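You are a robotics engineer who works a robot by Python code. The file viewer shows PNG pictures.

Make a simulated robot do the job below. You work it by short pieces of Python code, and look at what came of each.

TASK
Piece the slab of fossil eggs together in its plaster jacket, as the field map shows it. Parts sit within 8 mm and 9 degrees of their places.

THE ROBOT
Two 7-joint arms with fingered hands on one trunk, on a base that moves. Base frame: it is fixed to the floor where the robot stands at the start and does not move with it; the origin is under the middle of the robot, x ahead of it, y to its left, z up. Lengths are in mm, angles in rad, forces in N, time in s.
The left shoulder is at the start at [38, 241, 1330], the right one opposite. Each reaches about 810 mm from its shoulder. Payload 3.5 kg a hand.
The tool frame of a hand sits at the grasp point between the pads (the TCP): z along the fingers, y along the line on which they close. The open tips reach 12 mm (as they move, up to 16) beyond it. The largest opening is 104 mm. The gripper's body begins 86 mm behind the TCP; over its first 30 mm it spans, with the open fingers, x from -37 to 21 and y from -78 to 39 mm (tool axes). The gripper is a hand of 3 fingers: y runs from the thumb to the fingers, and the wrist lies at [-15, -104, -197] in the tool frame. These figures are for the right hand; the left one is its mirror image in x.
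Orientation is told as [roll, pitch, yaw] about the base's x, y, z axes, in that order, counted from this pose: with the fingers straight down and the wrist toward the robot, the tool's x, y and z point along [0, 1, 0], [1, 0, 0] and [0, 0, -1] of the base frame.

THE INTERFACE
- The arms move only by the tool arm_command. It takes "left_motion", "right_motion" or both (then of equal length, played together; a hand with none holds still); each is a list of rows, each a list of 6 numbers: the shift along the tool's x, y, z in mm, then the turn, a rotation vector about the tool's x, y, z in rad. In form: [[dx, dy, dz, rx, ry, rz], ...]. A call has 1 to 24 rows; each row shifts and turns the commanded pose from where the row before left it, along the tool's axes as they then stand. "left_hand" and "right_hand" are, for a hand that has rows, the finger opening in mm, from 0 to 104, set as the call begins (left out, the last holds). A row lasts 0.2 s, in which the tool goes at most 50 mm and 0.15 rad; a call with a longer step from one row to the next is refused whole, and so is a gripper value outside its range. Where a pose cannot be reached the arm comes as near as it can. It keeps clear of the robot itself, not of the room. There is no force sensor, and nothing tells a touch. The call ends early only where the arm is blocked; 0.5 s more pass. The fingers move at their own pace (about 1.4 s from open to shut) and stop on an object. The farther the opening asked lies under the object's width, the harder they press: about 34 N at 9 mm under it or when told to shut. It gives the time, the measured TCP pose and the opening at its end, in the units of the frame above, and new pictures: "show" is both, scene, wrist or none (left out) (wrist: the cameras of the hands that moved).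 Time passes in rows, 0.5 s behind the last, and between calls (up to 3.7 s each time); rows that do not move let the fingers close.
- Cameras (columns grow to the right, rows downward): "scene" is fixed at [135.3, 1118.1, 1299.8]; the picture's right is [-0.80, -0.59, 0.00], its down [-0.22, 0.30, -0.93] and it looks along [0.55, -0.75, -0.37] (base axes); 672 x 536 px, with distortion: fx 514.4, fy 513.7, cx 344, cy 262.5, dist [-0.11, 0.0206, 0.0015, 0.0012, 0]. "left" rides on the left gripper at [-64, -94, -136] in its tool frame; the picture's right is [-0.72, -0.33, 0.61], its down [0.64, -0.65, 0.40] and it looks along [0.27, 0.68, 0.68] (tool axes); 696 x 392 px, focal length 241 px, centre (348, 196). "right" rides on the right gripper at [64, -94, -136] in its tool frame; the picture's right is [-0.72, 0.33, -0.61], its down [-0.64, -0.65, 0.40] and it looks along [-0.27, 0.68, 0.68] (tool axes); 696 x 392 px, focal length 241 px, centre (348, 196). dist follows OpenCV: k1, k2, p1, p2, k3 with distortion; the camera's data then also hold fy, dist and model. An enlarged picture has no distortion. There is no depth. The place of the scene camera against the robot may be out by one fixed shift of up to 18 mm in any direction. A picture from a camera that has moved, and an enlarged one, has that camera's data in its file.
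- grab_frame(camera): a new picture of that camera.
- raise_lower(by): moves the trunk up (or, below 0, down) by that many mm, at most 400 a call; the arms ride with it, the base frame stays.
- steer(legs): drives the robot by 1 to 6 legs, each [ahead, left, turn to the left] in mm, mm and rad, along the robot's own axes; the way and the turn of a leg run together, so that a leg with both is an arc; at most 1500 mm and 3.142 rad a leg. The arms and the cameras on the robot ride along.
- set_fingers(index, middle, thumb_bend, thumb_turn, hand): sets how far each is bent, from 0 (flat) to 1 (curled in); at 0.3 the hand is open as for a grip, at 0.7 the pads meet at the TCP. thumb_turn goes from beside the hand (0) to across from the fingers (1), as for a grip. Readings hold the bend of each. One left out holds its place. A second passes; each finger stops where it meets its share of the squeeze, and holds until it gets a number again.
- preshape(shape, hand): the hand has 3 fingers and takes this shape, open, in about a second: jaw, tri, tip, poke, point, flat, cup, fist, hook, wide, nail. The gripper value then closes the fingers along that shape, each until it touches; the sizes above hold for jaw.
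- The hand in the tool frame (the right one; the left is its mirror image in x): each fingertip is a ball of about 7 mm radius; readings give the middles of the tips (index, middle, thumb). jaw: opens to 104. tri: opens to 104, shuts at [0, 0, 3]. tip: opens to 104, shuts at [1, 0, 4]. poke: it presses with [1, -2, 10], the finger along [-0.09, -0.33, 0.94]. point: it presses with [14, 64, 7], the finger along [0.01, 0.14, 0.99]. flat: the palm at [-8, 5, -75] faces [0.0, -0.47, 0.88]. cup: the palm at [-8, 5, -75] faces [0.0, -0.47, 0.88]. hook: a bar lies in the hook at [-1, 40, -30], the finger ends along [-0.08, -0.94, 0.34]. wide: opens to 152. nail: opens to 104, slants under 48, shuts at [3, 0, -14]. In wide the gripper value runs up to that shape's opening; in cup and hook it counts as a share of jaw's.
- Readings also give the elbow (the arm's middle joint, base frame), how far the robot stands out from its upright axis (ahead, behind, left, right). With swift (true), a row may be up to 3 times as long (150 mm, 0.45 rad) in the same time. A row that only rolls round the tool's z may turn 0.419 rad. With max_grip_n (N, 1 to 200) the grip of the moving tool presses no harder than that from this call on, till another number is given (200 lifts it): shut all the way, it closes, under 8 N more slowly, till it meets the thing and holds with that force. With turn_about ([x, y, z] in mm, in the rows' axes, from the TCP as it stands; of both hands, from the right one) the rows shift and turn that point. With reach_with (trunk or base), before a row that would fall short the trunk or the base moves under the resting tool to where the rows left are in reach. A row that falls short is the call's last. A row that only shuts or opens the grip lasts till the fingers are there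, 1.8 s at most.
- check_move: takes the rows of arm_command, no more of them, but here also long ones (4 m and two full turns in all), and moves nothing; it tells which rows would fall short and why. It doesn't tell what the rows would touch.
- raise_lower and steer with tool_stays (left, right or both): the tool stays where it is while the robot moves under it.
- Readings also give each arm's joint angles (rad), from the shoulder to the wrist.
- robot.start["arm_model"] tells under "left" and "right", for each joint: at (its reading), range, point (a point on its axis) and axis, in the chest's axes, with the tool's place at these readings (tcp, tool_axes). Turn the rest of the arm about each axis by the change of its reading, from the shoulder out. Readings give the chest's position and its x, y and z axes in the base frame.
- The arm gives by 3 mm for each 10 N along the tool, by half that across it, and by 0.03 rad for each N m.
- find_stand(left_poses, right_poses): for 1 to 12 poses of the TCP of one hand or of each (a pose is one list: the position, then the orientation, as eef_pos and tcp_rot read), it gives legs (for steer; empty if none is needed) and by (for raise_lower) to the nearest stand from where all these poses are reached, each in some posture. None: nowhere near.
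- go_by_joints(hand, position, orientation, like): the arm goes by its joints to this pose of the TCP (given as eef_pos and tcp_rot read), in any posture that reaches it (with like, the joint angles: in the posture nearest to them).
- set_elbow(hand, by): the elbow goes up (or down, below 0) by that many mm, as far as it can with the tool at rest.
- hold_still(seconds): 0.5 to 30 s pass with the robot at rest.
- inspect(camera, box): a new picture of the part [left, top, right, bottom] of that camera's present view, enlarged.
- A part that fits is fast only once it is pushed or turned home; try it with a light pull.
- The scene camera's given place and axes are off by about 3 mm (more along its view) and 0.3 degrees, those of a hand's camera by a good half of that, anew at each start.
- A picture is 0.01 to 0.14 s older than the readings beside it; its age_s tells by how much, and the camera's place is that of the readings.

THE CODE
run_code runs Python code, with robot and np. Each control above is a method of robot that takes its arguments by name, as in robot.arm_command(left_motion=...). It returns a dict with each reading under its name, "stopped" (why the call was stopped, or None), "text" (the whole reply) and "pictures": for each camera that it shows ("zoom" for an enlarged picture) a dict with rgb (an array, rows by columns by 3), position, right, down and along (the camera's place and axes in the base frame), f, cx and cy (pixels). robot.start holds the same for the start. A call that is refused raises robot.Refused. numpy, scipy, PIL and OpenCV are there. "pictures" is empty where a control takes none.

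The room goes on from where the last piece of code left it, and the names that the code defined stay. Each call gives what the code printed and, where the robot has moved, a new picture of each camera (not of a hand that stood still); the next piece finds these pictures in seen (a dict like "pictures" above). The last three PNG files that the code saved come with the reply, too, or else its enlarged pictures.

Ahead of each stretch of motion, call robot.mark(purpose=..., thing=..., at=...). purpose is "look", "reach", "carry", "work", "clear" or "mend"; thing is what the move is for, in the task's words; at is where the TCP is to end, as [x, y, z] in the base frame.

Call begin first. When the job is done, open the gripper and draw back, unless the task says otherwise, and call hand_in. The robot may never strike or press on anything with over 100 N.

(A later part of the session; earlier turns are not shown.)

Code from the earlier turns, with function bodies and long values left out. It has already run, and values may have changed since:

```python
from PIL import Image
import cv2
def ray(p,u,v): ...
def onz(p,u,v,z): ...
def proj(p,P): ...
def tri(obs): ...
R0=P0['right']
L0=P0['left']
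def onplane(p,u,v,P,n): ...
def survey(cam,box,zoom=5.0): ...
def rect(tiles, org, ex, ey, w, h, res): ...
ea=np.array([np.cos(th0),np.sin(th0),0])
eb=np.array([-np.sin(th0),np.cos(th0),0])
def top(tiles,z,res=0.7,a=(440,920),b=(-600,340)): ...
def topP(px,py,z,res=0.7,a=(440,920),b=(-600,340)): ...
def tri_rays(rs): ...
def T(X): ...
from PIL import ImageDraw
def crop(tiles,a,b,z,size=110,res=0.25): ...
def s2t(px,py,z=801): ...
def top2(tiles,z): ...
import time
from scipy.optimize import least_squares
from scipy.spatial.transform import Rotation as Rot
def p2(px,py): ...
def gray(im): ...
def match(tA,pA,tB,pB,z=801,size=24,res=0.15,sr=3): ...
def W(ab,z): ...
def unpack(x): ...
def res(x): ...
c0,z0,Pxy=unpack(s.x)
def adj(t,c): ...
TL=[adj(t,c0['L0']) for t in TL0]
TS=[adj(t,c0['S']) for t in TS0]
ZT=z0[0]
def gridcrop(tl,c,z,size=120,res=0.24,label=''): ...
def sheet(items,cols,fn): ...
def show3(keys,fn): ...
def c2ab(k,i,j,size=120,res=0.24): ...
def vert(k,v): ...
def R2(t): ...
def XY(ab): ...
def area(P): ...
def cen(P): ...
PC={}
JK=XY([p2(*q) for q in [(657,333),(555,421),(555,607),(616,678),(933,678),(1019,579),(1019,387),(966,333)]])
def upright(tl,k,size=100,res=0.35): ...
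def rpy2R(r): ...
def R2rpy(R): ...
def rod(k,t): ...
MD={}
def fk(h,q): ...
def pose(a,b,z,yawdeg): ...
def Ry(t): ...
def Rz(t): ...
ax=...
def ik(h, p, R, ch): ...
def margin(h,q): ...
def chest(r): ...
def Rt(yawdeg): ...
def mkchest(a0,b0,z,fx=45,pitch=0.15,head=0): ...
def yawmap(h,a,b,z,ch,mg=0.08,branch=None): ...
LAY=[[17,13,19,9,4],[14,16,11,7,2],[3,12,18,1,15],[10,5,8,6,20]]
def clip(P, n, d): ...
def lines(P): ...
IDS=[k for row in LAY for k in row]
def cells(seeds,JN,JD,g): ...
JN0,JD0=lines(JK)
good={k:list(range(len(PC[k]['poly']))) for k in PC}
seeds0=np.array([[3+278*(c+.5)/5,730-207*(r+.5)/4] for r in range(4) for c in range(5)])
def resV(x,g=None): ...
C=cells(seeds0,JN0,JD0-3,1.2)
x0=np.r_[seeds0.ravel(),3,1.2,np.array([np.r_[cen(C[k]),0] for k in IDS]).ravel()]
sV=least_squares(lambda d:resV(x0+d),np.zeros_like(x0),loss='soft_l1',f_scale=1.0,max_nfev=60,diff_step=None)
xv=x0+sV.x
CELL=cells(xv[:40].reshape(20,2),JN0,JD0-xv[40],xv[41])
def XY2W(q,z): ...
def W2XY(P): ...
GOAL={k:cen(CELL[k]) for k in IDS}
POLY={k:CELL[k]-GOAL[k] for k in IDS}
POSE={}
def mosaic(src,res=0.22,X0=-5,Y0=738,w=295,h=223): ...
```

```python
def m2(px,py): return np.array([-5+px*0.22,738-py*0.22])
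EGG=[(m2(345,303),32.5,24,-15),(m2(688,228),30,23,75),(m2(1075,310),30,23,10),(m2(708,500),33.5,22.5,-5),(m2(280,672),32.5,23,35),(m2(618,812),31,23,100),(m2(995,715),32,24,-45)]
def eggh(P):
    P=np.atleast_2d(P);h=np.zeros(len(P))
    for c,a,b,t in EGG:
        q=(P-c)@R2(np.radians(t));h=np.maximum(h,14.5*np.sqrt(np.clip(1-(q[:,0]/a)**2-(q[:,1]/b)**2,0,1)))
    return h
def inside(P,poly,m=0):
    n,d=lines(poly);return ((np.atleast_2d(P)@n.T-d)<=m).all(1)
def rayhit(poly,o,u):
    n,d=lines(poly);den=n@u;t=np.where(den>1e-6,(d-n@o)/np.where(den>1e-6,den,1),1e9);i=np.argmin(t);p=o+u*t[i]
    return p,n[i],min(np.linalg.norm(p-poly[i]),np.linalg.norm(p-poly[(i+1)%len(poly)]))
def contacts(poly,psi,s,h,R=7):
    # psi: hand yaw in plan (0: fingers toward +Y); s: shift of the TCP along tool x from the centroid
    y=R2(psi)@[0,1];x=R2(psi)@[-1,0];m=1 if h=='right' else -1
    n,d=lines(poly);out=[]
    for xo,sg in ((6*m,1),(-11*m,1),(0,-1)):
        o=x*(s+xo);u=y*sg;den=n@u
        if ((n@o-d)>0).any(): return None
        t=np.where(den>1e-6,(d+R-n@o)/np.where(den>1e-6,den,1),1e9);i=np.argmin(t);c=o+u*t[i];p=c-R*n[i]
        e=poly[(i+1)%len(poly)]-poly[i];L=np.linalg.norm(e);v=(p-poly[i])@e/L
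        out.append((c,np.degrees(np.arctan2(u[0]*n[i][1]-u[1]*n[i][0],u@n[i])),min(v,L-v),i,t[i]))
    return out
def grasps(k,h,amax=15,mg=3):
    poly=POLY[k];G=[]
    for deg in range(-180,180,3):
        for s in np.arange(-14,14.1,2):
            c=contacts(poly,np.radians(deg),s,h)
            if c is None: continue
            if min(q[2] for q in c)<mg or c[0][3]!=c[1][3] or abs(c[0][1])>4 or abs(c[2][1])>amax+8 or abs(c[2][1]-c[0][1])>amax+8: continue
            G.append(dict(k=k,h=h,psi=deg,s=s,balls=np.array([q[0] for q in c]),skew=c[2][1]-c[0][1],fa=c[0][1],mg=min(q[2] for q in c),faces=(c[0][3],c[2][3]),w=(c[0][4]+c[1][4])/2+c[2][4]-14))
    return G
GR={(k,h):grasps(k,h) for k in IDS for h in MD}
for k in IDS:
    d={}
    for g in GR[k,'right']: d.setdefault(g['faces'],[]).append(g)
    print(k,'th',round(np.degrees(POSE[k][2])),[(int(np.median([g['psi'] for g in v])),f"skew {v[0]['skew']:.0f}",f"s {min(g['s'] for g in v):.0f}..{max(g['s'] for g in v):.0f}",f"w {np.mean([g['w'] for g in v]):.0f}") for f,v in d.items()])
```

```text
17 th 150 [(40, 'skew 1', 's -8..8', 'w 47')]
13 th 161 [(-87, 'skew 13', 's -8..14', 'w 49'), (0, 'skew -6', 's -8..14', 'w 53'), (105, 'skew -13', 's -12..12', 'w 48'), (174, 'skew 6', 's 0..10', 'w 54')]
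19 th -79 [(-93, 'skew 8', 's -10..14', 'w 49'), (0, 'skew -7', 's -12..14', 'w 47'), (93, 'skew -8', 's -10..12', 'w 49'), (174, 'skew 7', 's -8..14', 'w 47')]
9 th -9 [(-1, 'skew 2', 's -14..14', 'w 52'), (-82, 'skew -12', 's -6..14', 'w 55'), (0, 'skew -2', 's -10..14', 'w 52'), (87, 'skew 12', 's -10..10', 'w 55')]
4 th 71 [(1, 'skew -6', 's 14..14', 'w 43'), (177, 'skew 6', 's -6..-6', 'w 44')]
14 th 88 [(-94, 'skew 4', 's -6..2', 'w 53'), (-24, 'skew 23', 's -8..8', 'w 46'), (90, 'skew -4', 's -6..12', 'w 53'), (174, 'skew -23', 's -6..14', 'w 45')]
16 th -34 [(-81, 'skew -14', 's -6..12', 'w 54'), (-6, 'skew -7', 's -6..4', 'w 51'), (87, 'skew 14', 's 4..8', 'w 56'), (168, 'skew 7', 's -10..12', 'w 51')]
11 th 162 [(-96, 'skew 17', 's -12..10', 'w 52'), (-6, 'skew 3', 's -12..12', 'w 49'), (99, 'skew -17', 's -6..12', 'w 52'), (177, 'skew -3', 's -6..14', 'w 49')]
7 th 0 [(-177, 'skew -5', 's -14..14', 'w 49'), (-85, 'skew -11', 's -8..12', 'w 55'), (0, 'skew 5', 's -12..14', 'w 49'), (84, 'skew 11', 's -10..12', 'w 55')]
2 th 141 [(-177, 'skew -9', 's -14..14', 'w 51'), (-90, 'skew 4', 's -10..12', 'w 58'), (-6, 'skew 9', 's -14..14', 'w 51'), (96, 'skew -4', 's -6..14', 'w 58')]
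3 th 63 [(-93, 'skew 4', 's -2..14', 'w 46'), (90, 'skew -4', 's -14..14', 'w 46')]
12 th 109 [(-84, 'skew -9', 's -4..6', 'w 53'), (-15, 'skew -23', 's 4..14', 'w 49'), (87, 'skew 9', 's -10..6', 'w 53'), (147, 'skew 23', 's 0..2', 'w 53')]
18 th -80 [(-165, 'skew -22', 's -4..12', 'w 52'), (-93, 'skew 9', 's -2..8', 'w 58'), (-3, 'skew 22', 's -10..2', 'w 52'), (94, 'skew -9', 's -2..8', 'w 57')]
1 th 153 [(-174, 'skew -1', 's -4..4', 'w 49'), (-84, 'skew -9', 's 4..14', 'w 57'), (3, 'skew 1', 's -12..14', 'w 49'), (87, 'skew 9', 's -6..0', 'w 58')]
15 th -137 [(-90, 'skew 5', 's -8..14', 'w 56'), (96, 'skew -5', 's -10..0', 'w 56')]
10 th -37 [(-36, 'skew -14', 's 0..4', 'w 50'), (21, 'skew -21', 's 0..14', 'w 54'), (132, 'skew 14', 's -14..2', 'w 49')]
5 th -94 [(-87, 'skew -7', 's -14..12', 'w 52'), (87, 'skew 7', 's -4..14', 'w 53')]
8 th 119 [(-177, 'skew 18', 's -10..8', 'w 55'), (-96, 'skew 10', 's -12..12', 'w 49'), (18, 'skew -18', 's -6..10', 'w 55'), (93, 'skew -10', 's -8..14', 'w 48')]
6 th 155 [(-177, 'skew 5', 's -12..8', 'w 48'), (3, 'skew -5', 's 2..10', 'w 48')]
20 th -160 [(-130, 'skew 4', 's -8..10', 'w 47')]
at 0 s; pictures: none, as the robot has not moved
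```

```python
def feas(h,xy,z,yaw,ch,mg=0.1):
    q,E=ik(h,XY2W(xy,z),Rt(yaw),ch)
    if not len(q): return False
    ok=(margin(h,q)>mg)&(E[:,2]>900)&(q[:,1]<1.57)&(q[:,3]>0.45)&(q[:,5]<0)
    return ok.any()
def fam(k,h):
    d={}
    for g in GR[k,h]: d.setdefault(g['faces'],[]).append(g)
    return [min(v,key=lambda g:abs(g['s'])+abs(g['fa'])) for v in d.values()]
wrapd=lambda x:(x+180)%360-180
def options(k,ch):
    o=[]
    for h in MD:
        for g in fam(k,h):
            pk=wrapd(g['psi']+np.degrees(POSE[k][2]))
            if feas(h,POSE[k][:2],812,pk,ch) and feas(h,GOAL[k],835,g['psi'],ch): o.append(f"{h[0]}{pk:.0f}>{g['psi']}")
    return o
for k in IDS:
    print(k,POSE[k][:2].round(),end=' ')
    for b0 in (-40,-145,-250): print('|',b0,' '.join(options(k,mkchest(200,b0,1180,50))),end=' ')
    print()
```

```text
17 [435. 680.] | -40 r-168>42 | -145 r-168>42 | -250 r-168>42 
13 [-246.  538.] | -40 l74>-87 l161>0 | -145 l74>-87 l161>0 l-94>105 | -250 l74>-87 l161>0 l-94>105 l-25>174 
19 [-143.  818.] | -40 l-79>0 | -145  | -250 l14>93 
9 [531. 680.] | -40 r-90>-81 r-9>0 r75>84 | -145 r-90>-81 r-9>0 r75>84 | -250 r-9>0 r75>84 
4 [457. 841.] | -40  | -145  | -250  
14 [388. 858.] | -40  | -145  | -250  
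16 [165. 795.] | -40 l-40>-6 r-40>-6 r53>87 | -145 l-40>-6 r-40>-6 r53>87 | -250 l-40>-6 r53>87 
11 [348. 634.] | -40 r156>-6 r-99>99 r-21>177 | -145 l-21>177 r156>-6 r-21>177 | -250 l-21>177 r156>-6 
7 [477. 759.] | -40 r-3>-3 | -145 r-3>-3 r84>84 | -250 r-3>-3 r84>84 
2 [359. 780.] | -40 r-36>-177 r51>-90 | -145 r-36>-177 | -250 l-36>-177 r-36>-177 
3 [269. 827.] | -40  | -145  | -250 l-30>-93 
12 [-229.  828.] | -40 l25>-84 | -145 l25>-84 l94>-15 | -250 l25>-84 
18 [-192.  736.] | -40 l118>-162 l-83>-3 | -145 l118>-162 l-83>-3 | -250 l118>-162 
1 [-50. 797.] | -40 l69>-84 | -145 l-24>-177 l69>-84 | -250 l-24>-177 l69>-84 
15 [383. 545.] | -40  | -145  | -250 r-44>93 
10 [-125.  576.] | -40 l-73>-36 l-16>21 r95>132 | -145 l-73>-36 l-16>21 | -250 l95>132 
5 [ 44. 804.] | -40 r-7>87 | -145  | -250  
8 [524. 543.] | -40 r-61>-180 r23>-96 r-148>93 | -145 r-61>-180 r23>-96 r137>18 r-148>93 | -250 r-61>-180 r137>18 r-148>93 
6 [-225.  641.] | -40  | -145 l-25>-180 l161>6 | -250 l-25>-180 l161>6 
20 [-69. 702.] | -40 r68>-132 | -145 l68>-132 | -250 l68>-132
at 0 s; pictures: none, as the robot has not moved
```

```python
r=robot.inspect(camera='scene',box=[440,260,672,536]);Zb=adj(r['pictures']['zoom'],c0['S'])
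im=Image.fromarray(Zb['rgb']);d=ImageDraw.Draw(im)
t=np.linspace(0,2*np.pi,100)
for z,rad,col in ((200,240,(255,255,0)),(300,240,(255,0,0)),(780,150,(0,255,0))):
    d.line([tuple(q) for q in proj(Zb,np.stack([rad*np.cos(t),rad*np.sin(t),0*t+z],1))],fill=col)
d.line([tuple(q) for q in proj(Zb,[[0,0,z] for z in range(0,1300,50)])],fill=(255,255,255))
for z in range(0,1300,100): d.text(tuple(proj(Zb,[0,0,z])[0]),str(z))
im.save('a.png')
big=lambda tl,a:rect(tl,W((a,700),900),-eb,[0,0,-1],1500,900,1.5)
Image.fromarray(np.vstack([big([adj(R0,c0['R0'])],585),big([adj(L0,c0['L0'])],585)])).save('b.png')
```

```text
at 0 s; pictures: a.png, b.png
```

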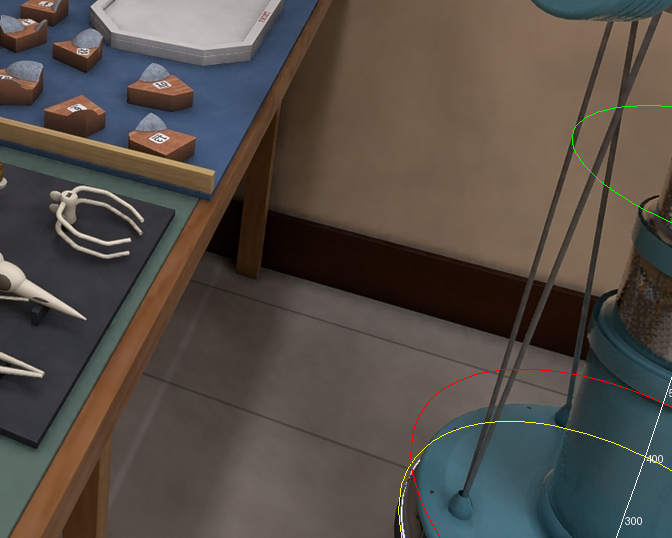

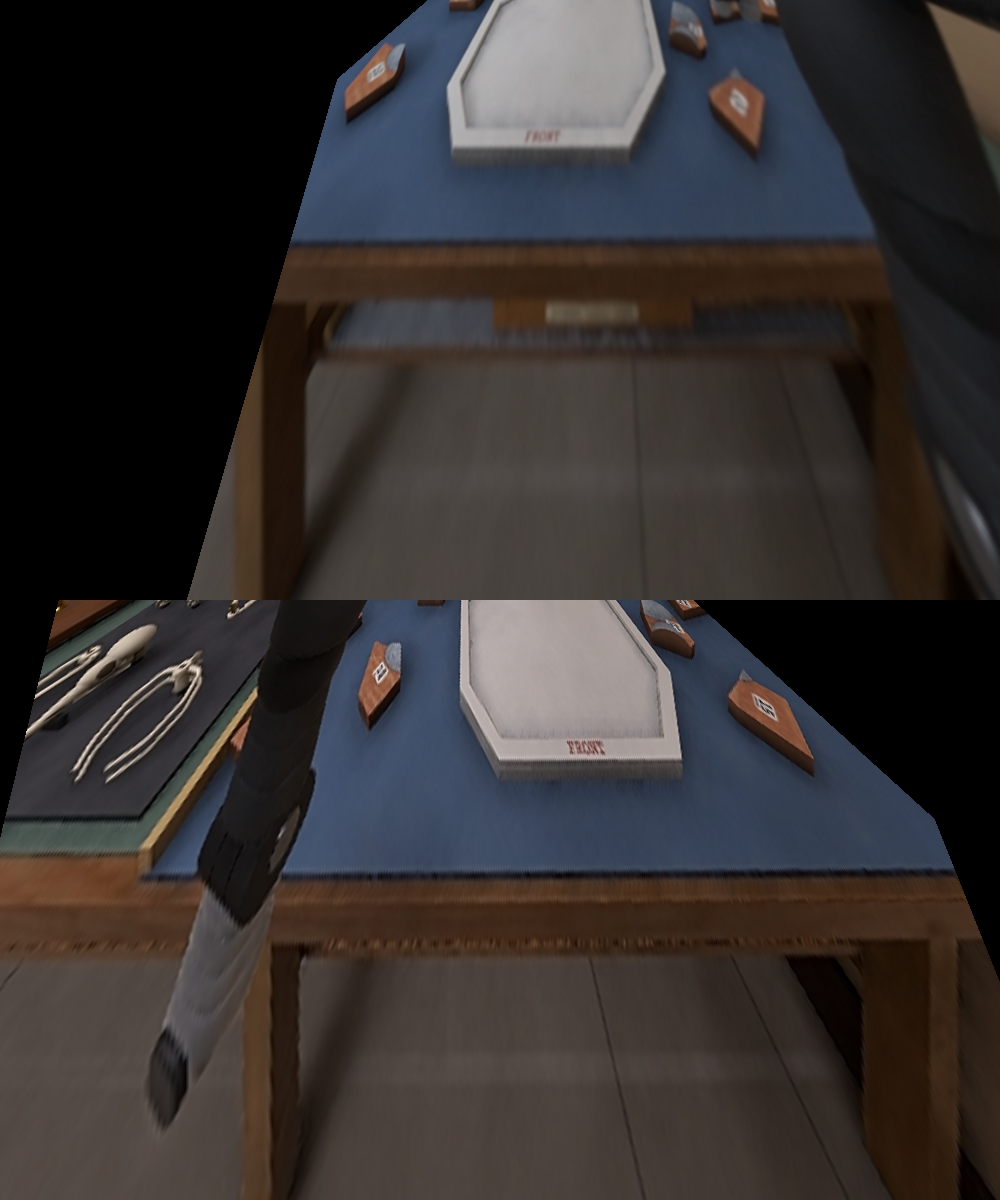

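```python
good[4]=[0,1,4,5]
def refit():
    global xv,CELL,GOAL,POLY,POSE
    s=least_squares(lambda d:resV(xv+d),np.zeros_like(xv),loss='soft_l1',f_scale=1.0,max_nfev=40);xv=xv+s.x
    CELL=cells(xv[:40].reshape(20,2),JN0,JD0-xv[40],xv[41]);GOAL={k:cen(CELL[k]) for k in IDS};POLY={k:CELL[k]-GOAL[k] for k in IDS};POSE={}
    for i,k in enumerate(IDS):
        t=xv[42+3*i:45+3*i];th=PC[k]['th']-t[2]/50
        POSE[k]=np.r_[PC[k]['c']+R2(th)@(GOAL[k]-t[:2]),th]
    print(xv[40:42],np.sqrt(np.mean(s.fun**2)))
refit()
GR={(k,h):grasps(k,h,mg=2.5) for k in IDS for h in MD}
FAM={kh:fam(*kh) for kh in GR}
for k in (4,9,7,2,20,17): print(k,[(g['psi'],round(g['skew']),g['s']) for g in FAM[k,'right']])
PH=np.radians(np.arange(-180,180,6.))
def options(k,ch,hs=('left','right')):
    o=[]
    for h in hs:
        for g in FAM[k,h]:
            if abs(g['skew'])>19: continue
            pk=wrapd(g['psi']+np.degrees(POSE[k][2]))
            if abs(pk)<140 and feas(h,POSE[k][:2],812,pk,ch) and feas(h,GOAL[k],835,g['psi'],ch) or abs(pk)>=140 and feas(h,POSE[k][:2],812,pk,ch,.25) and feas(h,GOAL[k],835,g['psi'],ch): o.append(f"{h[0]}{pk:.0f}>{g['psi']}")
    return o
t0=time.time();RES={}
for b0 in range(-260,101,60):
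    for hd in (-45,-30,-15,0,15,30,45):
        for zc in (1130,1200):
            ch=mkchest(255,b0,zc,45,0.12,np.radians(hd));RES[b0,hd,zc]={k:options(k,ch) for k in IDS}
print(time.time()-t0)
for s in sorted(RES,key=lambda s:-sum(bool(v) for v in RES[s].values()))[:14]: print(s,[k for k in IDS if not RES[s][k]])
for k in IDS: print(k,sum(bool(RES[s][k]) for s in RES),end='; ')
```

```text
[1.7 1.4] 0.28379041922331594
4 [(-177, -2, np.float64(0.0)), (0, 2, np.float64(12.0)), (90, -1, np.float64(6.0))]
9 [(177, 3, np.float64(0.0)), (-90, -6, np.float64(0.0)), (0, -3, np.float64(0.0)), (84, 6, np.float64(0.0))]
7 [(-177, -6, np.float64(0.0)), (-87, -10, np.float64(0.0)), (-3, 6, np.float64(0.0)), (84, 10, np.float64(0.0))]
2 [(-177, 0, np.float64(0.0)), (-90, 3, np.float64(0.0)), (3, 0, np.float64(0.0)), (93, -3, np.float64(0.0))]
20 [(-132, 3, np.float64(0.0)), (48, -3, np.float64(2.0))]
17 [(42, 1, np.float64(0.0))]
13.971832275390625
(-260, -15, 1200) [4]
(-260, 0, 1130) [14]
(-260, 0, 1200) [14]
(100, 15, 1200) [5]
(-260, -30, 1200) [10, 5]
(-260, 15, 1130) [14, 18]
(-260, 15, 1200) [14, 18]
(-200, -15, 1200) [17, 4]
(-200, 0, 1200) [14, 15]
(-140, 30, 1200) [5, 6]
(-80, 15, 1130) [5, 6]
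(-20, 15, 1200) [5, 6]
(40, 15, 1200) [7, 5]
(40, 30, 1200) [17, 5]
17 52; 13 85; 19 90; 9 92; 4 62; 14 50; 16 98; 11 91; 7 79; 2 92; 3 65; 12 71; 18 64; 1 96; 15 64; 10 65; 5 63; 8 76; 6 53; 20 69;
at 0 s; pictures: none, as the robot has not moved
```

```python
def grasps(k,h,smax=27,mg=3):
    poly=POLY[k];G=[];n,d=lines(poly)
    for f in range(len(poly)):
        deg=wrapd(np.degrees(np.arctan2(n[f][1],n[f][0]))-90)
        for s in np.arange(-14,14.1,1):
            c=contacts(poly,np.radians(deg),s,h)
            if c is None or c[0][3]!=f or c[1][3]!=f: continue
            if min(q[2] for q in c)<mg or abs(c[2][1])>smax: continue
            G.append(dict(k=k,h=h,psi=deg,s=s,balls=np.array([q[0] for q in c]),skew=c[2][1],mg=min(q[2] for q in c),faces=(f,c[2][3]),w=c[0][4]+c[2][4]-14))
    return G
gx,gy=np.meshgrid(np.arange(-8,8.1,1.),np.arange(-8,8.1,1.));DISK=np.stack([gx.ravel(),gy.ravel()],1);DISK=DISK[(DISK**2).sum(1)<64];DH=np.sqrt(64-(DISK**2).sum(1))
NB={k:[j for j in IDS if j!=k and min(np.linalg.norm(CELL[k][:,None]-CELL[j][None],axis=2).min(),99)<12] for k in IDS}
def need(g):
    k=g['k'];y=R2(np.radians(g['psi']))@[0,1];H={}
    P=np.vstack([GOAL[k]+b+y*sg*o+DISK for b,sg in zip(g['balls'],(1,1,-1)) for o in (0,2,4)]);hh=eggh(P)+np.tile(DH,9)
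    for j in NB[k]:
        m=inside(P,CELL[j],0.5)
        if m.any(): H[j]=hh[m].max()
    return H
GR={(k,h):grasps(k,h,mg=2.5) for k in IDS for h in MD}
for kh in GR:
    for g in GR[kh]: g['H']=need(g)
for k in IDS:
    d={}
    for g in GR[k,'right']: d.setdefault(g['faces'],[]).append(g)
    print(k,'th',round(np.degrees(POSE[k][2])))
    for f,v in d.items():
        g=min(v,key=lambda g:sum(max(0,x-8) for x in g['H'].values())+0.25*abs(g['s']))
        print('   ',f"psi {g['psi']:.0f} pick {wrapd(g['psi']+np.degrees(POSE[k][2])):.0f} skew {g['skew']:.0f} s {g['s']:.0f} ({v[0]['s']:.0f}..{v[-1]['s']:.0f}) mg {g['mg']:.0f}",{j:round(x) for j,x in g['H'].items()})
```

```text
17 th 150
    psi 41 pick -169 skew 1 s 0 (-8..9) mg 11 {16: 22}
    psi -138 pick 12 skew -1 s 1 (1..1) mg 3 {13: 17, 14: 14, 16: 22}
13 th 161
    psi -87 pick 74 skew 13 s 14 (-7..14) mg 4 {17: 8, 19: 14}
    psi 0 pick 161 skew -6 s -9 (-9..14) mg 3 {16: 14, 11: 2}
    psi 106 pick -93 skew -13 s -13 (-13..12) mg 3 {17: 10, 19: 8}
    psi 174 pick -25 skew 6 s 2 (1..9) mg 4 {16: 22}
19 th -79
    psi -95 pick -174 skew 8 s 6 (-11..14) mg 13 {13: 8, 9: 8}
    psi 0 pick -79 skew -6 s 0 (-12..14) mg 15 {11: 21}
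    psi 93 pick 14 skew -8 s 0 (-10..11) mg 13 {13: 8, 9: 8}
    psi 174 pick 95 skew 6 s 0 (-7..14) mg 10 {11: 21}
9 th -9
    psi -89 pick -97 skew -6 s 14 (-12..14) mg 6 {19: 14, 4: 8}
    psi 0 pick -9 skew -3 s 0 (-11..14) mg 14 {7: 8}
    psi 85 pick 77 skew 6 s -11 (-11..14) mg 3 {19: 17, 4: 8}
    psi 177 pick 168 skew 3 s -4 (-12..14) mg 11 {7: 8}
4 th 73
    psi 0 pick 73 skew 2 s 12 (12..14) mg 3 {2: 22}
    psi 91 pick 164 skew -1 s 7 (7..14) mg 3 {9: 17}
    psi -178 pick -105 skew -2 s 0 (-11..0) mg 3 {2: 22}
14 th 88
    psi -94 pick -7 skew 4 s -6 (-6..2) mg 3 {16: 16, 12: 7}
    psi -27 pick 61 skew 23 s 7 (-8..7) mg 3 {17: 19, 3: 8}
    psi 90 pick 178 skew -4 s 10 (-5..12) mg 5 {16: 8}
    psi 176 pick -97 skew -23 s 0 (-9..14) mg 12 {17: 8, 3: 8}
16 th -34
    psi -80 pick -114 skew -14 s 5 (-6..11) mg 9 {14: 8, 11: 11}
    psi -6 pick -41 skew -6 s -5 (-5..4) mg 3 {13: 18, 11: 4, 12: 8}
    psi 86 pick 51 skew 14 s 6 (3..9) mg 6 {14: 16, 11: 17}
    psi 167 pick 133 skew 6 s 12 (-11..12) mg 3 {13: 8, 11: 4, 12: 13, 18: 4}
11 th 162
    psi -97 pick 65 skew 17 s -8 (-10..7) mg 5 {16: 9, 7: 20}
    psi -6 pick 156 skew 2 s 12 (-11..12) mg 3 {13: 6, 19: 22, 18: 17}
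    psi 100 pick -98 skew -17 s 9 (-7..11) mg 5 {16: 8, 7: 8}
    psi 176 pick -22 skew -2 s -6 (-6..14) mg 3 {19: 21, 16: 4, 18: 21}
7 th 0
    psi -87 pick -87 skew -10 s 8 (-9..13) mg 8 {11: 9, 2: 22}
    psi -3 pick -3 skew 6 s 2 (-12..14) mg 17 {9: 13, 1: 8}
    psi 83 pick 83 skew 10 s 4 (-9..13) mg 12 {11: 19, 2: 8}
    psi -177 pick -177 skew -6 s 5 (-14..14) mg 16 {9: 8, 1: 8}
2 th 142
    psi -90 pick 52 skew 3 s -8 (-8..14) mg 3 {7: 11}
    psi 2 pick 144 skew 0 s -14 (-14..14) mg 4 {4: 14, 15: 8}
    psi 93 pick -126 skew -3 s 14 (-7..14) mg 3 {7: 14, 1: 5, 15: 2}
    psi -177 pick -36 skew -0 s 14 (-14..14) mg 7 {4: 9, 15: 8}
3 th 63
    psi -94 pick -31 skew 4 s 1 (-1..14) mg 5 {12: 22}
    psi -4 pick 59 skew 26 s 0 (-10..13) mg 13 {14: 8, 10: 8}
    psi 90 pick 153 skew -4 s -13 (-13..14) mg 3 {12: 16}
    psi -159 pick -96 skew -26 s -5 (-5..7) mg 3 {14: 8, 10: 18}
12 th 109
    psi -85 pick 24 skew -9 s 7 (-3..7) mg 3 {16: 4, 3: 19, 18: 8}
    psi -13 pick 96 skew -23 s 4 (4..14) mg 3 {16: 8, 10: 13, 5: 4}
    psi 86 pick -165 skew 9 s -10 (-10..7) mg 3 {14: 7, 3: 18, 18: 8}
    psi 144 pick -107 skew 23 s 3 (1..4) mg 4 {16: 8, 10: 21}
18 th -80
    psi -94 pick -174 skew 9 s -2 (-2..8) mg 3 {12: 8, 1: 12, 8: 4}
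    psi -4 pick -84 skew 22 s 0 (-11..3) mg 7 {11: 22, 8: 22}
    psi 95 pick 15 skew -9 s 5 (-2..8) mg 6 {12: 8, 1: 8}
    psi -162 pick 118 skew -22 s -3 (-3..12) mg 4 {16: 6, 11: 15, 8: 22}
1 th 154
    psi -84 pick 69 skew -10 s 7 (5..13) mg 5 {18: 14, 15: 14}
    psi 3 pick 156 skew 2 s -3 (-12..13) mg 12 {7: 8, 6: 18}
    psi 86 pick -120 skew 10 s -5 (-6..0) mg 4 {18: 22, 15: 12}
    psi -175 pick -21 skew -2 s -1 (-4..5) mg 6 {7: 8, 6: 19}
15 th -137
    psi -90 pick 133 skew 6 s 8 (-9..14) mg 9 {1: 8}
    psi 3 pick -134 skew -24 s 0 (-12..14) mg 15 {2: 8, 20: 8}
    psi 96 pick -41 skew -6 s -8 (-8..0) mg 3 {7: 6, 1: 17}
    psi 159 pick 22 skew 24 s 10 (-8..10) mg 3 {2: 8, 20: 15}
10 th -37
    psi -36 pick -73 skew -14 s 1 (1..4) mg 3 {12: 22, 5: 4}
    psi 21 pick -16 skew -21 s 14 (-2..14) mg 3 {3: 17}
    psi 131 pick 93 skew 14 s 2 (-14..2) mg 3 {12: 16, 5: 5}
5 th -94
    psi 23 pick -70 skew -23 s -7 (-7..7) mg 3 {12: 13, 18: 5}
    psi 86 pick -7 skew 6 s 14 (-2..14) mg 7 {10: 8, 8: 18}
    psi -180 pick 86 skew 23 s 0 (-14..3) mg 7 {12: 8}
    psi -87 pick 179 skew -6 s 0 (-12..12) mg 15 {10: 8, 8: 22}
8 th 120
    psi 18 pick 138 skew -18 s -6 (-6..10) mg 3 {18: 15}
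    psi 93 pick -148 skew -10 s 0 (-7..14) mg 10 {5: 21, 6: 8}
    psi -180 pick -60 skew 18 s 0 (-10..8) mg 11 {18: 8}
    psi -97 pick 23 skew 10 s 0 (-11..12) mg 14 {5: 21, 6: 8}
6 th 155
    psi 5 pick 160 skew -5 s 2 (1..9) mg 4 {1: 22}
    psi -180 pick -25 skew 5 s -12 (-12..7) mg 3 {1: 15}
20 th -159
    psi -131 pick 70 skew 3 s 0 (-8..9) mg 11 {1: 22}
    psi 52 pick -107 skew -3 s 0 (0..0) mg 3 {1: 22, 15: 11, 6: 17}
at 0 s; pictures: none, as the robot has not moved
```

```python
import functools,random,math
def posecost(h,xy,z,yaw,ch):
    p=XY2W(xy,z);R=Rt(yaw);q,E=ik(h,p,R,ch)
    if not len(q): return 99
    mg=margin(h,q);Eb=E@eb
    ok=(mg>0.08)&(E[:,2]>905)&(q[:,1]<1.57)&(q[:,3]>0.42)&(q[:,5]<-0.15)&(Eb>-590)
    if not ok.any(): return 99
    c=4*np.clip(0.3-mg,0,1)+2*np.clip(0.75-q[:,3],0,1)+np.clip(q[:,1]-0.9,0,1)+np.clip(-Eb-520,0,99)/70+np.clip(0.0-q[:,1],0,1)*2
    return c[ok].min()
FAMS={}
for kh in GR:
    d={}
    for g in GR[kh]: d.setdefault(g['faces'],[]).append(g)
    FAMS[kh]=list(d.values())
STANDS=[(b0,hd,zc) for b0 in range(-260,101,60) for hd in (-30,-15,0,15,30) for zc in (1130,1200)]
OPT={k:[(h,v) for h in MD for v in FAMS[k,h]] for k in IDS}
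def kincosts(chs):
    KC={}
    for k in IDS:
        M=np.zeros((len(OPT[k]),len(chs)))
        for i,(h,v) in enumerate(OPT[k]):
            g=v[0];pk=g['psi']+np.degrees(POSE[k][2])
            for j,ch in enumerate(chs):
                c=posecost(h,POSE[k][:2],812,pk,ch)
                if c<99: c+=posecost(h,GOAL[k],835,g['psi'],ch)
                M[i,j]=c
        KC[k]=M
    return KC
t0=time.time();KC=kincosts([mkchest(255,b0,zc,45,0.12,np.radians(hd)) for b0,hd,zc in STANDS]);print(time.time()-t0)
OFFS=np.array([[0,0]]+[[r*np.cos(t),r*np.sin(t)] for r in(1.5,3,5) for t in np.linspace(0,2*np.pi,24,endpoint=False)])
def sep(A,B):
    n,d=lines(A);n2,d2=lines(B);return max(((B@n.T)-d).min(0).max(),((A@n2.T)-d2).min(0).max())
CLR={k:{j:np.array([sep(CELL[k]+o,CELL[j]) for o in OFFS]) for j in NB[k]} for k in IDS}
@functools.lru_cache(None)
def stepcost(k,placed):
    clr=np.full(len(OFFS),9.)
    for j in placed: clr=np.minimum(clr,CLR[k][j])
    ins=np.clip(3.5-clr.max(),0,9)*2.0
    out=[]
    for h,v in OPT[k]:
        best=(99,None)
        for g in v:
            H=max([g['H'].get(j,0) for j in placed]+[0])
            c=(0.6 if H>0 else 0)+max(0,H-8.5)*0.5+max(0,H-13)*1.5+max(0,abs(g['s'])-5)*0.15+max(0,6-g['mg'])*0.5+max(0,abs(g['skew'])-12)*0.15
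            if c<best[0]: best=(c,g,H)
        out.append(best)
    tot=np.array([b[0] for b in out])[:,None]+KC[k]
    return ins+tot.min(0),tot.argmin(0),out,clr.max()
SW=2.5
def evalorder(o,detail=False):
    pl=set();V=None;tr=[]
    for k in o:
        c,am,out,clr=stepcost(k,frozenset(pl&set(NB[k])));pl.add(k)
        if V is None: V=c.copy();bp=None
        else:
            m=V.min()+SW;bp=np.where(V<=m,np.arange(len(V)),V.argmin()) if detail else None;V=np.minimum(V,m)+c
        if detail: tr.append((k,bp,am,out,clr,c))
    if not detail: return V.min()
    s=V.argmin();rows=[]
    for k,bp,am,out,clr,c in tr[::-1]:
        b=out[am[s]];rows.append((k,s,b[1],b[2],clr,c[s],KC[k][am[s],s]))
        if bp is not None: s=bp[s]
    return rows[::-1]
def anneal(o,n=12000,T0=2.0,fix=0):
    o=list(o);c=evalorder(o);best=(c,list(o))
    for it in range(n):
        Tt=T0*(1-it/n)+0.05;p=list(o);i=random.randrange(fix,len(o));L=random.choice((1,1,1,2,3,5));seg=p[i:i+L];del p[i:i+L];j=random.randrange(fix,len(p)+1);p[j:j]=seg
        c2=evalorder(p)
        if c2<c or random.random()<math.exp((c-c2)/Tt):
            o,c=p,c2
            if c<best[0]: best=(c,list(o))
    return best
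def showplan(o):
    for k,s,g,H,clr,c,kc in evalorder(o,True):
        print(k,STANDS[s],g['h'],f"pick {wrapd(g['psi']+np.degrees(POSE[k][2])):.0f} place {g['psi']:.0f} s {g['s']:.0f} skew {g['skew']:.0f} mg {g['mg']:.0f} H {H:.0f} clr {clr:.1f} cost {c:.1f} kin {kc:.1f}")
B=[]
for i in range(5):
    o=IDS[:];random.shuffle(o);B.append(anneal(o));print(round(B[-1][0],1),B[-1][1],round(time.time()-t0))
showplan(min(B)[1])
```

```text
11.744208812713623
29.0 [13, 17, 16, 11, 18, 12, 8, 6, 20, 1, 7, 15, 2, 4, 5, 10, 3, 14, 9, 19] 17
27.5 [11, 18, 7, 5, 8, 10, 9, 12, 3, 4, 14, 2, 15, 19, 13, 17, 16, 6, 20, 1] 20
28.5 [11, 6, 20, 1, 15, 7, 18, 8, 2, 4, 5, 10, 12, 3, 9, 19, 13, 14, 17, 16] 22
28.9 [6, 17, 13, 16, 11, 12, 18, 20, 1, 8, 5, 7, 15, 2, 4, 10, 3, 9, 14, 19] 25
29.7 [13, 17, 20, 6, 16, 11, 1, 18, 7, 12, 19, 9, 8, 4, 2, 15, 5, 10, 3, 14] 28
11 (40, -15, 1130) right pick 156 place -6 s -5 skew 2 mg 9 H 0 clr 9.0 cost 0.0 kin 0.0
18 (40, -15, 1130) left pick -174 place -94 s -4 skew 9 mg 6 H 0 clr 6.4 cost 0.0 kin 0.0
7 (40, -15, 1130) right pick -3 place -3 s -5 skew 6 mg 10 H 0 clr 6.0 cost 0.1 kin 0.1
5 (40, -15, 1130) right pick -7 place 86 s 1 skew 6 mg 6 H 0 clr 6.4 cost 0.0 kin 0.0
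8 (40, -15, 1130) right pick -60 place -180 s -3 skew 18 mg 10 H 8 clr 5.1 cost 1.5 kin 0.0
10 (40, -15, 1130) right pick 93 place 131 s -5 skew 14 mg 10 H 0 clr 6.4 cost 0.3 kin 0.0
9 (40, -15, 1130) right pick -97 place -89 s -5 skew -6 mg 10 H 0 clr 5.9 cost 0.0 kin 0.0
12 (40, -15, 1130) left pick 24 place -85 s -4 skew -9 mg 7 H 8 clr 3.5 cost 0.7 kin 0.0
3 (40, -15, 1130) right pick 59 place -4 s -1 skew 26 mg 12 H 8 clr 5.3 cost 2.7 kin 0.1
4 (100, 30, 1200) right pick -105 place -178 s -5 skew -2 mg 8 H 0 clr 6.4 cost 0.0 kin 0.0
14 (100, 30, 1200) right pick -7 place -94 s -2 skew 4 mg 7 H 0 clr 5.8 cost 0.1 kin 0.1
2 (100, 30, 1200) right pick -36 place -177 s 14 skew -0 mg 7 H 9 clr 4.8 cost 2.2 kin 0.0
15 (100, 30, 1200) right pick -41 place 96 s -5 skew -6 mg 6 H 0 clr 5.8 cost 0.0 kin 0.0
19 (100, 30, 1200) right pick 14 place 93 s -5 skew -8 mg 8 H 8 clr 4.5 cost 0.6 kin 0.0
13 (-200, 0, 1130) left pick -25 place 174 s -1 skew 6 mg 6 H 0 clr 5.7 cost 0.0 kin 0.0
17 (-200, 0, 1130) right pick -169 place 41 s -4 skew 1 mg 7 H 0 clr 2.9 cost 1.7 kin 0.6
16 (-200, 0, 1130) left pick -114 place -80 s 3 skew -14 mg 6 H 9 clr 1.4 cost 5.2 kin 0.0
6 (-200, 0, 1130) left pick -25 place -180 s -5 skew 5 mg 15 H 0 clr 6.4 cost 0.0 kin 0.0
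20 (-200, 0, 1130) left pick 70 place -131 s -4 skew 3 mg 7 H 0 clr 3.2 cost 0.7 kin 0.0
1 (-200, 0, 1130) left pick 69 place -84 s 5 skew -10 mg 6 H 12 clr 1.4 cost 6.6 kin 0.0
at 0 s; pictures: none, as the robot has not moved
```

```python
def rows_from(p,R,wps):
    rows=[]
    for p2_,R2_ in wps:
        rows.append([float(x) for x in np.r_[R.T@(np.array(p2_)-p),Rot.from_matrix(R.T@R2_).as_rotvec()]]);p,R=np.array(p2_),R2_
    return rows
st=robot.start
for h,tp in (('right',[450,-240,1000]),('right',[450,0,1000]),('right',[350,-450,1000]),('left',[450,240,1000])):
    p=np.array(st[h+'_eef_pos']);R=rpy2R(st[h+'_tcp_rot'])
    for sg in (1,-1):
        wps=[(tp,rpy2R([0,0,np.radians(sg*y)])) for y in range(0,231,10)]
        r=robot.check_move(**{h+'_motion':rows_from(p,R,wps)})
        mine=''.join('#' if (lambda q:len(q) and ((margin(h,q)>0.02)&(q[:,5]<0)).any())(ik(h,np.array(tp,float),w[1],chest(st))[0]) else '.' for w in wps)
        print(h,tp,sg,mine,r['text'].split('\n')[0][:260])
print(r.keys())
```

```text
right [450, -240, 1000] 1 ######################.. right hand would fall short: row 24 (row 24: joint 7 at its end (1 is at the shoulder); short by 1.0 mm and 0.175 rad; another posture of the arm reaches the last pose; with reach_with the robot looks for a place from which the rows are in reach)
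right [450, -240, 1000] -1 ############...######### right hand would fall short: row 14, 15, 16, 17, 18, 19, 20, 21, 22, 23, 24 (row 14: joint 6, 7 at its end (1 is at the shoulder); short by 2.0 mm and 0.209 rad; another posture of the arm reaches the last pose; with reach_with the robot looks for a place from
right [450, 0, 1000] 1 #################....... right hand would fall short: row 19, 20, 21, 22, 23, 24 (row 19: the arm is stretched; short by 2.0 mm and 0.175 rad; the last pose is in reach with the trunk moved by -50.0 mm; with reach_with the robot looks for a place from which the rows are in reach)
right [450, 0, 1000] -1 ############........#### right hand would fall short: row 6, 7, 8, 9, 10, 11, 12, 13, 14, 15, 16, 17, 18, 19, 20, 21, 22, 23 (row 6: the arm would meet the robot's body; short by 0.0 mm and 0.157 rad; another posture of the arm reaches the last pose; with reach_with the robot looks fo
right [350, -450, 1000] 1 ######################## right hand would fall short: row 22, 23, 24 (row 22: joint 7 at its end (1 is at the shoulder); short by 2.0 mm and 0.175 rad; another posture of the arm reaches the last pose; with reach_with the robot looks for a place from which the rows are in reach)
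right [350, -450, 1000] -1 ######################## every row is in reach
left [450, 240, 1000] 1 ############...######### left hand would fall short: row 14, 15, 16, 17, 18, 19, 20, 21, 22, 23, 24 (row 14: joint 6, 7 at its end (1 is at the shoulder); short by 3.0 mm and 0.209 rad; another posture of the arm reaches the last pose; with reach_with the robot looks for a place from 
left [450, 240, 1000] -1 ######################.. left hand would fall short: row 24 (row 24: joint 7 at its end (1 is at the shoulder); short by 1.0 mm and 0.157 rad; another posture of the arm reaches the last pose; with reach_with the robot looks for a place from which the rows are in reach)
dict_keys(['stopped', 'text', 'left hand would fall short', 'left fingertips at the last pose, as now bent (base frame)', 'pictures'])
at 0 s; pictures: scene
```

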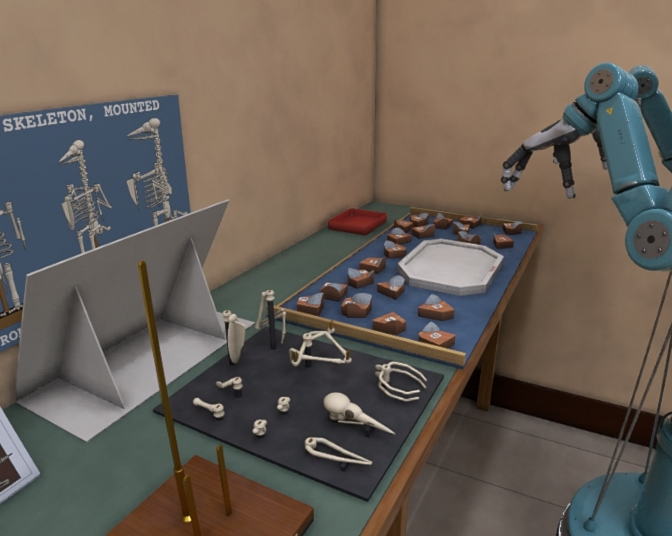

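```python
JO=XY([p2(*q) for q in [(651,310),(533,409),(533,618),(607,700),(943,700),(1041,590),(1041,376),(976,310)]])
def wpoly(k,pose=None):
    p=POSE[k] if pose is None else pose
    return POLY[k]@R2(p[2]).T+p[:2]
def pdist(P,poly):
    P=np.atleast_2d(P);A=poly;Bv=np.roll(poly,-1,0)-A
    t=np.clip(((P[:,None]-A)*Bv).sum(2)/(Bv**2).sum(1),0,1);d=np.linalg.norm(P[:,None]-A-t[...,None]*Bv,axis=2).min(1)
    return np.where(inside(P,poly),0,d)
def matclear(g,op=6):
    k=g['k'];y=R2(np.radians(g['psi']))@[0,1];P=np.array([b+y*sg*op for b,sg in zip(g['balls'],(1,1,-1))])@R2(POSE[k][2]).T+POSE[k][:2]
    o={j:pdist(P,wpoly(j)).min()-7.5 for j in IDS if j!=k};o['jk']=pdist(P,JO).min()-7.5;o['rail']=min(P[:,0].min()+282,573-P[:,0].max())-7.5
    return {j:v for j,v in o.items() if v<4}
for kh in GR:
    for g in GR[kh]: g['M']=matclear(g)
for k in IDS:
    s=[(round(v[0]['psi']),{j:round(x) for j,x in v[len(v)//2]['M'].items()}) for v in FAMS[k,'right'] if v[len(v)//2]['M']]
    if s: print(k,s)
def yawpen(h,yaw,hd):
    y=(yaw-hd)*(1 if h=='right' else -1);y=(y+125)%360-125
    return max(0,y-140)*0.03+max(0,-75-y)*0.04+(50 if y>200 or y<-108 else 0)
STANDS=[(b0,hd,1190) for b0 in range(-260,101,40) for hd in (-30,-20,-10,0,10,20,30)]
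def mkKC(chs):
    KC=kincosts(chs)
    for k in IDS:
        for i,(h,v) in enumerate(OPT[k]):
            for j,s in enumerate(STANDS):
                KC[k][i,j]+=yawpen(h,v[0]['psi'],s[1])+yawpen(h,v[0]['psi']+np.degrees(POSE[k][2]),s[1])
    return KC
KC=mkKC([mkchest(240,b0,zc,45,0.12,np.radians(hd)) for b0,hd,zc in STANDS])
MN={k:{j for h in MD for g in GR[k,h] for j in g['M'] if j in IDS} for k in IDS}
@functools.lru_cache(None)
def stepcost(k,placed):
    clr=np.full(len(OFFS),9.)
    for j in placed:
        if j in CLR[k]: clr=np.minimum(clr,CLR[k][j])
    ins=np.clip(3.5-clr.max(),0,9)*2.0
    out=[]
    for h,v in OPT[k]:
        best=(99,None,0)
        for g in v:
            H=max([g['H'].get(j,0) for j in placed]+[0]);M=min([x for j,x in g['M'].items() if j not in placed]+[9])
            c=(0.6 if H>0 else 0)+max(0,H-8.5)*0.5+max(0,H-13)*1.5+max(0,abs(g['s'])-5)*0.15+max(0,6-g['mg'])*0.5+max(0,abs(g['skew'])-12)*0.15+max(0,3-M)*0.4+max(0,-1-M)*3
            if c<best[0]: best=(c,g,H)
        out.append(best)
    tot=np.array([b[0] for b in out])[:,None]+KC[k]
    return ins+tot.min(0),tot.argmin(0),out,clr.max()
NB0={k:list(v) for k,v in NB.items()}
NB={k:list(set(NB0[k])|MN[k]) for k in IDS}
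B=[];t0=time.time()
for i in range(12):
    o=IDS[:];random.shuffle(o);B.append(anneal(o,15000));print(round(B[-1][0],1),B[-1][1],round(time.time()-t0))
for b in sorted(B)[:2]: showplan(b[1]);print()
```

```text
13 [(-87, {'rail': -10}), (106, {'rail': -9})]
9 [(-89, {'rail': -3}), (85, {'rail': -2})]
4 [(0, {14: -1}), (-178, {14: 1})]
14 [(-27, {4: 1}), (176, {4: 2})]
8 [(-180, {'rail': 1})]
36.2 [11, 7, 18, 5, 10, 12, 2, 4, 9, 3, 8, 6, 14, 15, 19, 13, 17, 20, 1, 16] 5
35.3 [2, 4, 7, 11, 9, 18, 5, 10, 19, 12, 15, 3, 8, 6, 13, 20, 14, 17, 1, 16] 8
35.9 [5, 10, 8, 18, 11, 7, 12, 19, 9, 3, 14, 6, 4, 2, 13, 17, 15, 20, 1, 16] 10
35.3 [2, 4, 7, 11, 18, 9, 5, 19, 15, 10, 12, 3, 8, 6, 20, 14, 13, 1, 17, 16] 13
35.0 [11, 18, 19, 5, 10, 12, 7, 3, 9, 14, 4, 8, 13, 2, 6, 17, 15, 20, 1, 16] 15
34.9 [11, 18, 19, 5, 7, 10, 12, 9, 3, 14, 8, 6, 4, 2, 15, 13, 17, 20, 1, 16] 18
34.9 [11, 18, 5, 10, 12, 3, 19, 7, 9, 8, 6, 14, 4, 2, 13, 17, 15, 16, 20, 1] 22
34.9 [11, 7, 18, 5, 10, 19, 9, 12, 3, 14, 8, 6, 4, 2, 13, 17, 15, 20, 1, 16] 24
34.9 [20, 15, 6, 1, 7, 11, 2, 4, 9, 18, 8, 5, 19, 10, 12, 3, 13, 14, 17, 16] 26
34.9 [11, 19, 18, 7, 5, 10, 9, 12, 3, 8, 14, 4, 2, 6, 13, 15, 17, 20, 16, 1] 29
34.9 [7, 11, 18, 5, 10, 19, 12, 9, 3, 8, 14, 4, 2, 6, 13, 15, 17, 20, 16, 1] 32
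35.3 [2, 4, 7, 11, 18, 9, 19, 5, 10, 12, 3, 15, 8, 6, 14, 13, 20, 17, 16, 1] 35
20 (-220, -20, 1190) left pick 70 place -131 s -4 skew 3 mg 7 H 0 clr 9.0 cost 0.9 kin 0.9
15 (-220, -20, 1190) right pick -41 place 96 s -5 skew -6 mg 6 H 0 clr 6.4 cost 0.5 kin 0.5
6 (-220, -20, 1190) left pick -25 place -180 s -5 skew 5 mg 15 H 0 clr 6.4 cost 0.6 kin 0.6
1 (-220, -20, 1190) left pick -120 place 86 s -8 skew 10 mg 6 H 8 clr 4.6 cost 2.4 kin 1.4
7 (-220, -20, 1190) left pick -87 place -87 s -5 skew -10 mg 12 H 0 clr 5.8 cost 0.0 kin 0.0
11 (-220, -20, 1190) left pick -22 place 176 s -5 skew -2 mg 9 H 0 clr 6.3 cost 0.7 kin 0.7
2 (-220, -20, 1190) left pick -36 place -177 s -5 skew -0 mg 17 H 8 clr 4.8 cost 1.1 kin 0.5
4 (-260, 30, 1190) right pick 164 place 91 s 10 skew -1 mg 6 H 0 clr 6.4 cost 0.8 kin 0.0
9 (-260, 30, 1190) right pick 168 place 177 s -5 skew 3 mg 10 H 8 clr 3.8 cost 0.8 kin 0.2
18 (20, 10, 1190) right pick 15 place 95 s 5 skew -9 mg 6 H 8 clr 4.7 cost 0.6 kin 0.0
8 (20, 10, 1190) right pick 23 place -97 s -5 skew 10 mg 9 H 8 clr 3.7 cost 2.0 kin 1.4
5 (20, 10, 1190) right pick 86 place -180 s -5 skew 23 mg 12 H 0 clr 5.8 cost 2.6 kin 0.9
19 (20, 10, 1190) right pick 14 place 93 s -5 skew -8 mg 8 H 8 clr 4.5 cost 0.6 kin 0.0
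10 (20, 10, 1190) right pick 93 place 131 s -5 skew 14 mg 10 H 0 clr 6.4 cost 0.3 kin 0.0
12 (20, 10, 1190) left pick 24 place -85 s -4 skew -9 mg 7 H 8 clr 3.5 cost 0.7 kin 0.0
3 (20, 10, 1190) right pick 59 place -4 s -1 skew 26 mg 12 H 8 clr 5.3 cost 3.2 kin 0.6
13 (-260, -20, 1190) left pick -25 place 174 s -1 skew 6 mg 6 H 0 clr 5.7 cost 0.8 kin 0.8
14 (-260, -20, 1190) left pick -7 place -94 s -6 skew 4 mg 6 H 0 clr 5.8 cost 0.1 kin 0.0
17 (-260, -20, 1190) left pick -169 place 41 s -4 skew 1 mg 7 H 0 clr 2.9 cost 3.3 kin 2.1
16 (-260, -20, 1190) left pick -114 place -80 s 3 skew -14 mg 6 H 9 clr 1.4 cost 5.2 kin 0.0

11 (100, 0, 1190) right pick 156 place -6 s -5 skew 2 mg 9 H 0 clr 9.0 cost 0.8 kin 0.8
7 (100, 0, 1190) right pick -3 place -3 s -5 skew 6 mg 10 H 0 clr 6.3 cost 0.3 kin 0.3
18 (100, 0, 1190) right pick 15 place 95 s 1 skew -9 mg 6 H 0 clr 5.9 cost 0.0 kin 0.0
5 (100, 0, 1190) right pick -7 place 86 s 1 skew 6 mg 6 H 0 clr 6.4 cost 0.1 kin 0.1
10 (100, 0, 1190) right pick 93 place 131 s -5 skew 14 mg 10 H 0 clr 6.4 cost 0.3 kin 0.0
19 (100, 0, 1190) right pick 14 place 93 s -5 skew -8 mg 8 H 0 clr 6.4 cost 0.0 kin 0.0
9 (100, 0, 1190) right pick -9 place 0 s 0 skew -3 mg 14 H 8 clr 4.6 cost 0.6 kin 0.0
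12 (100, 0, 1190) left pick 24 place -85 s -4 skew -9 mg 7 H 8 clr 3.5 cost 0.7 kin 0.0
3 (100, 0, 1190) right pick 59 place -4 s -1 skew 26 mg 12 H 8 clr 5.3 cost 3.3 kin 0.7
14 (-260, -30, 1190) left pick -7 place -94 s -6 skew 4 mg 6 H 0 clr 5.8 cost 0.1 kin 0.0
8 (-260, -30, 1190) left pick -60 place -180 s -1 skew 18 mg 11 H 8 clr 5.1 cost 2.2 kin 0.7
6 (-260, -30, 1190) left pick -25 place -180 s -5 skew 5 mg 15 H 0 clr 6.4 cost 0.4 kin 0.4
4 (-260, -30, 1190) left pick -105 place -178 s -5 skew -2 mg 8 H 0 clr 6.4 cost 0.5 kin 0.5
2 (-260, -30, 1190) left pick 52 place -90 s -10 skew 3 mg 6 H 9 clr 4.8 cost 1.9 kin 0.4
13 (100, 10, 1190) right pick 161 place 0 s -3 skew -6 mg 9 H 0 clr 5.7 cost 0.6 kin 0.6
17 (100, 10, 1190) right pick -169 place 41 s -4 skew 1 mg 7 H 0 clr 2.9 cost 2.4 kin 1.2
15 (100, 10, 1190) right pick -41 place 96 s -5 skew -6 mg 6 H 0 clr 5.8 cost 0.4 kin 0.4
20 (-220, -10, 1190) left pick 70 place -131 s -4 skew 3 mg 7 H 0 clr 3.2 cost 0.9 kin 0.2
1 (-220, -10, 1190) left pick 69 place -84 s 5 skew -10 mg 6 H 12 clr 1.4 cost 6.8 kin 0.2
16 (-220, -10, 1190) left pick -114 place -80 s 3 skew -14 mg 6 H 9 clr 1.4 cost 5.2 kin 0.0
at 0 s; pictures: none, as the robot has not moved
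```

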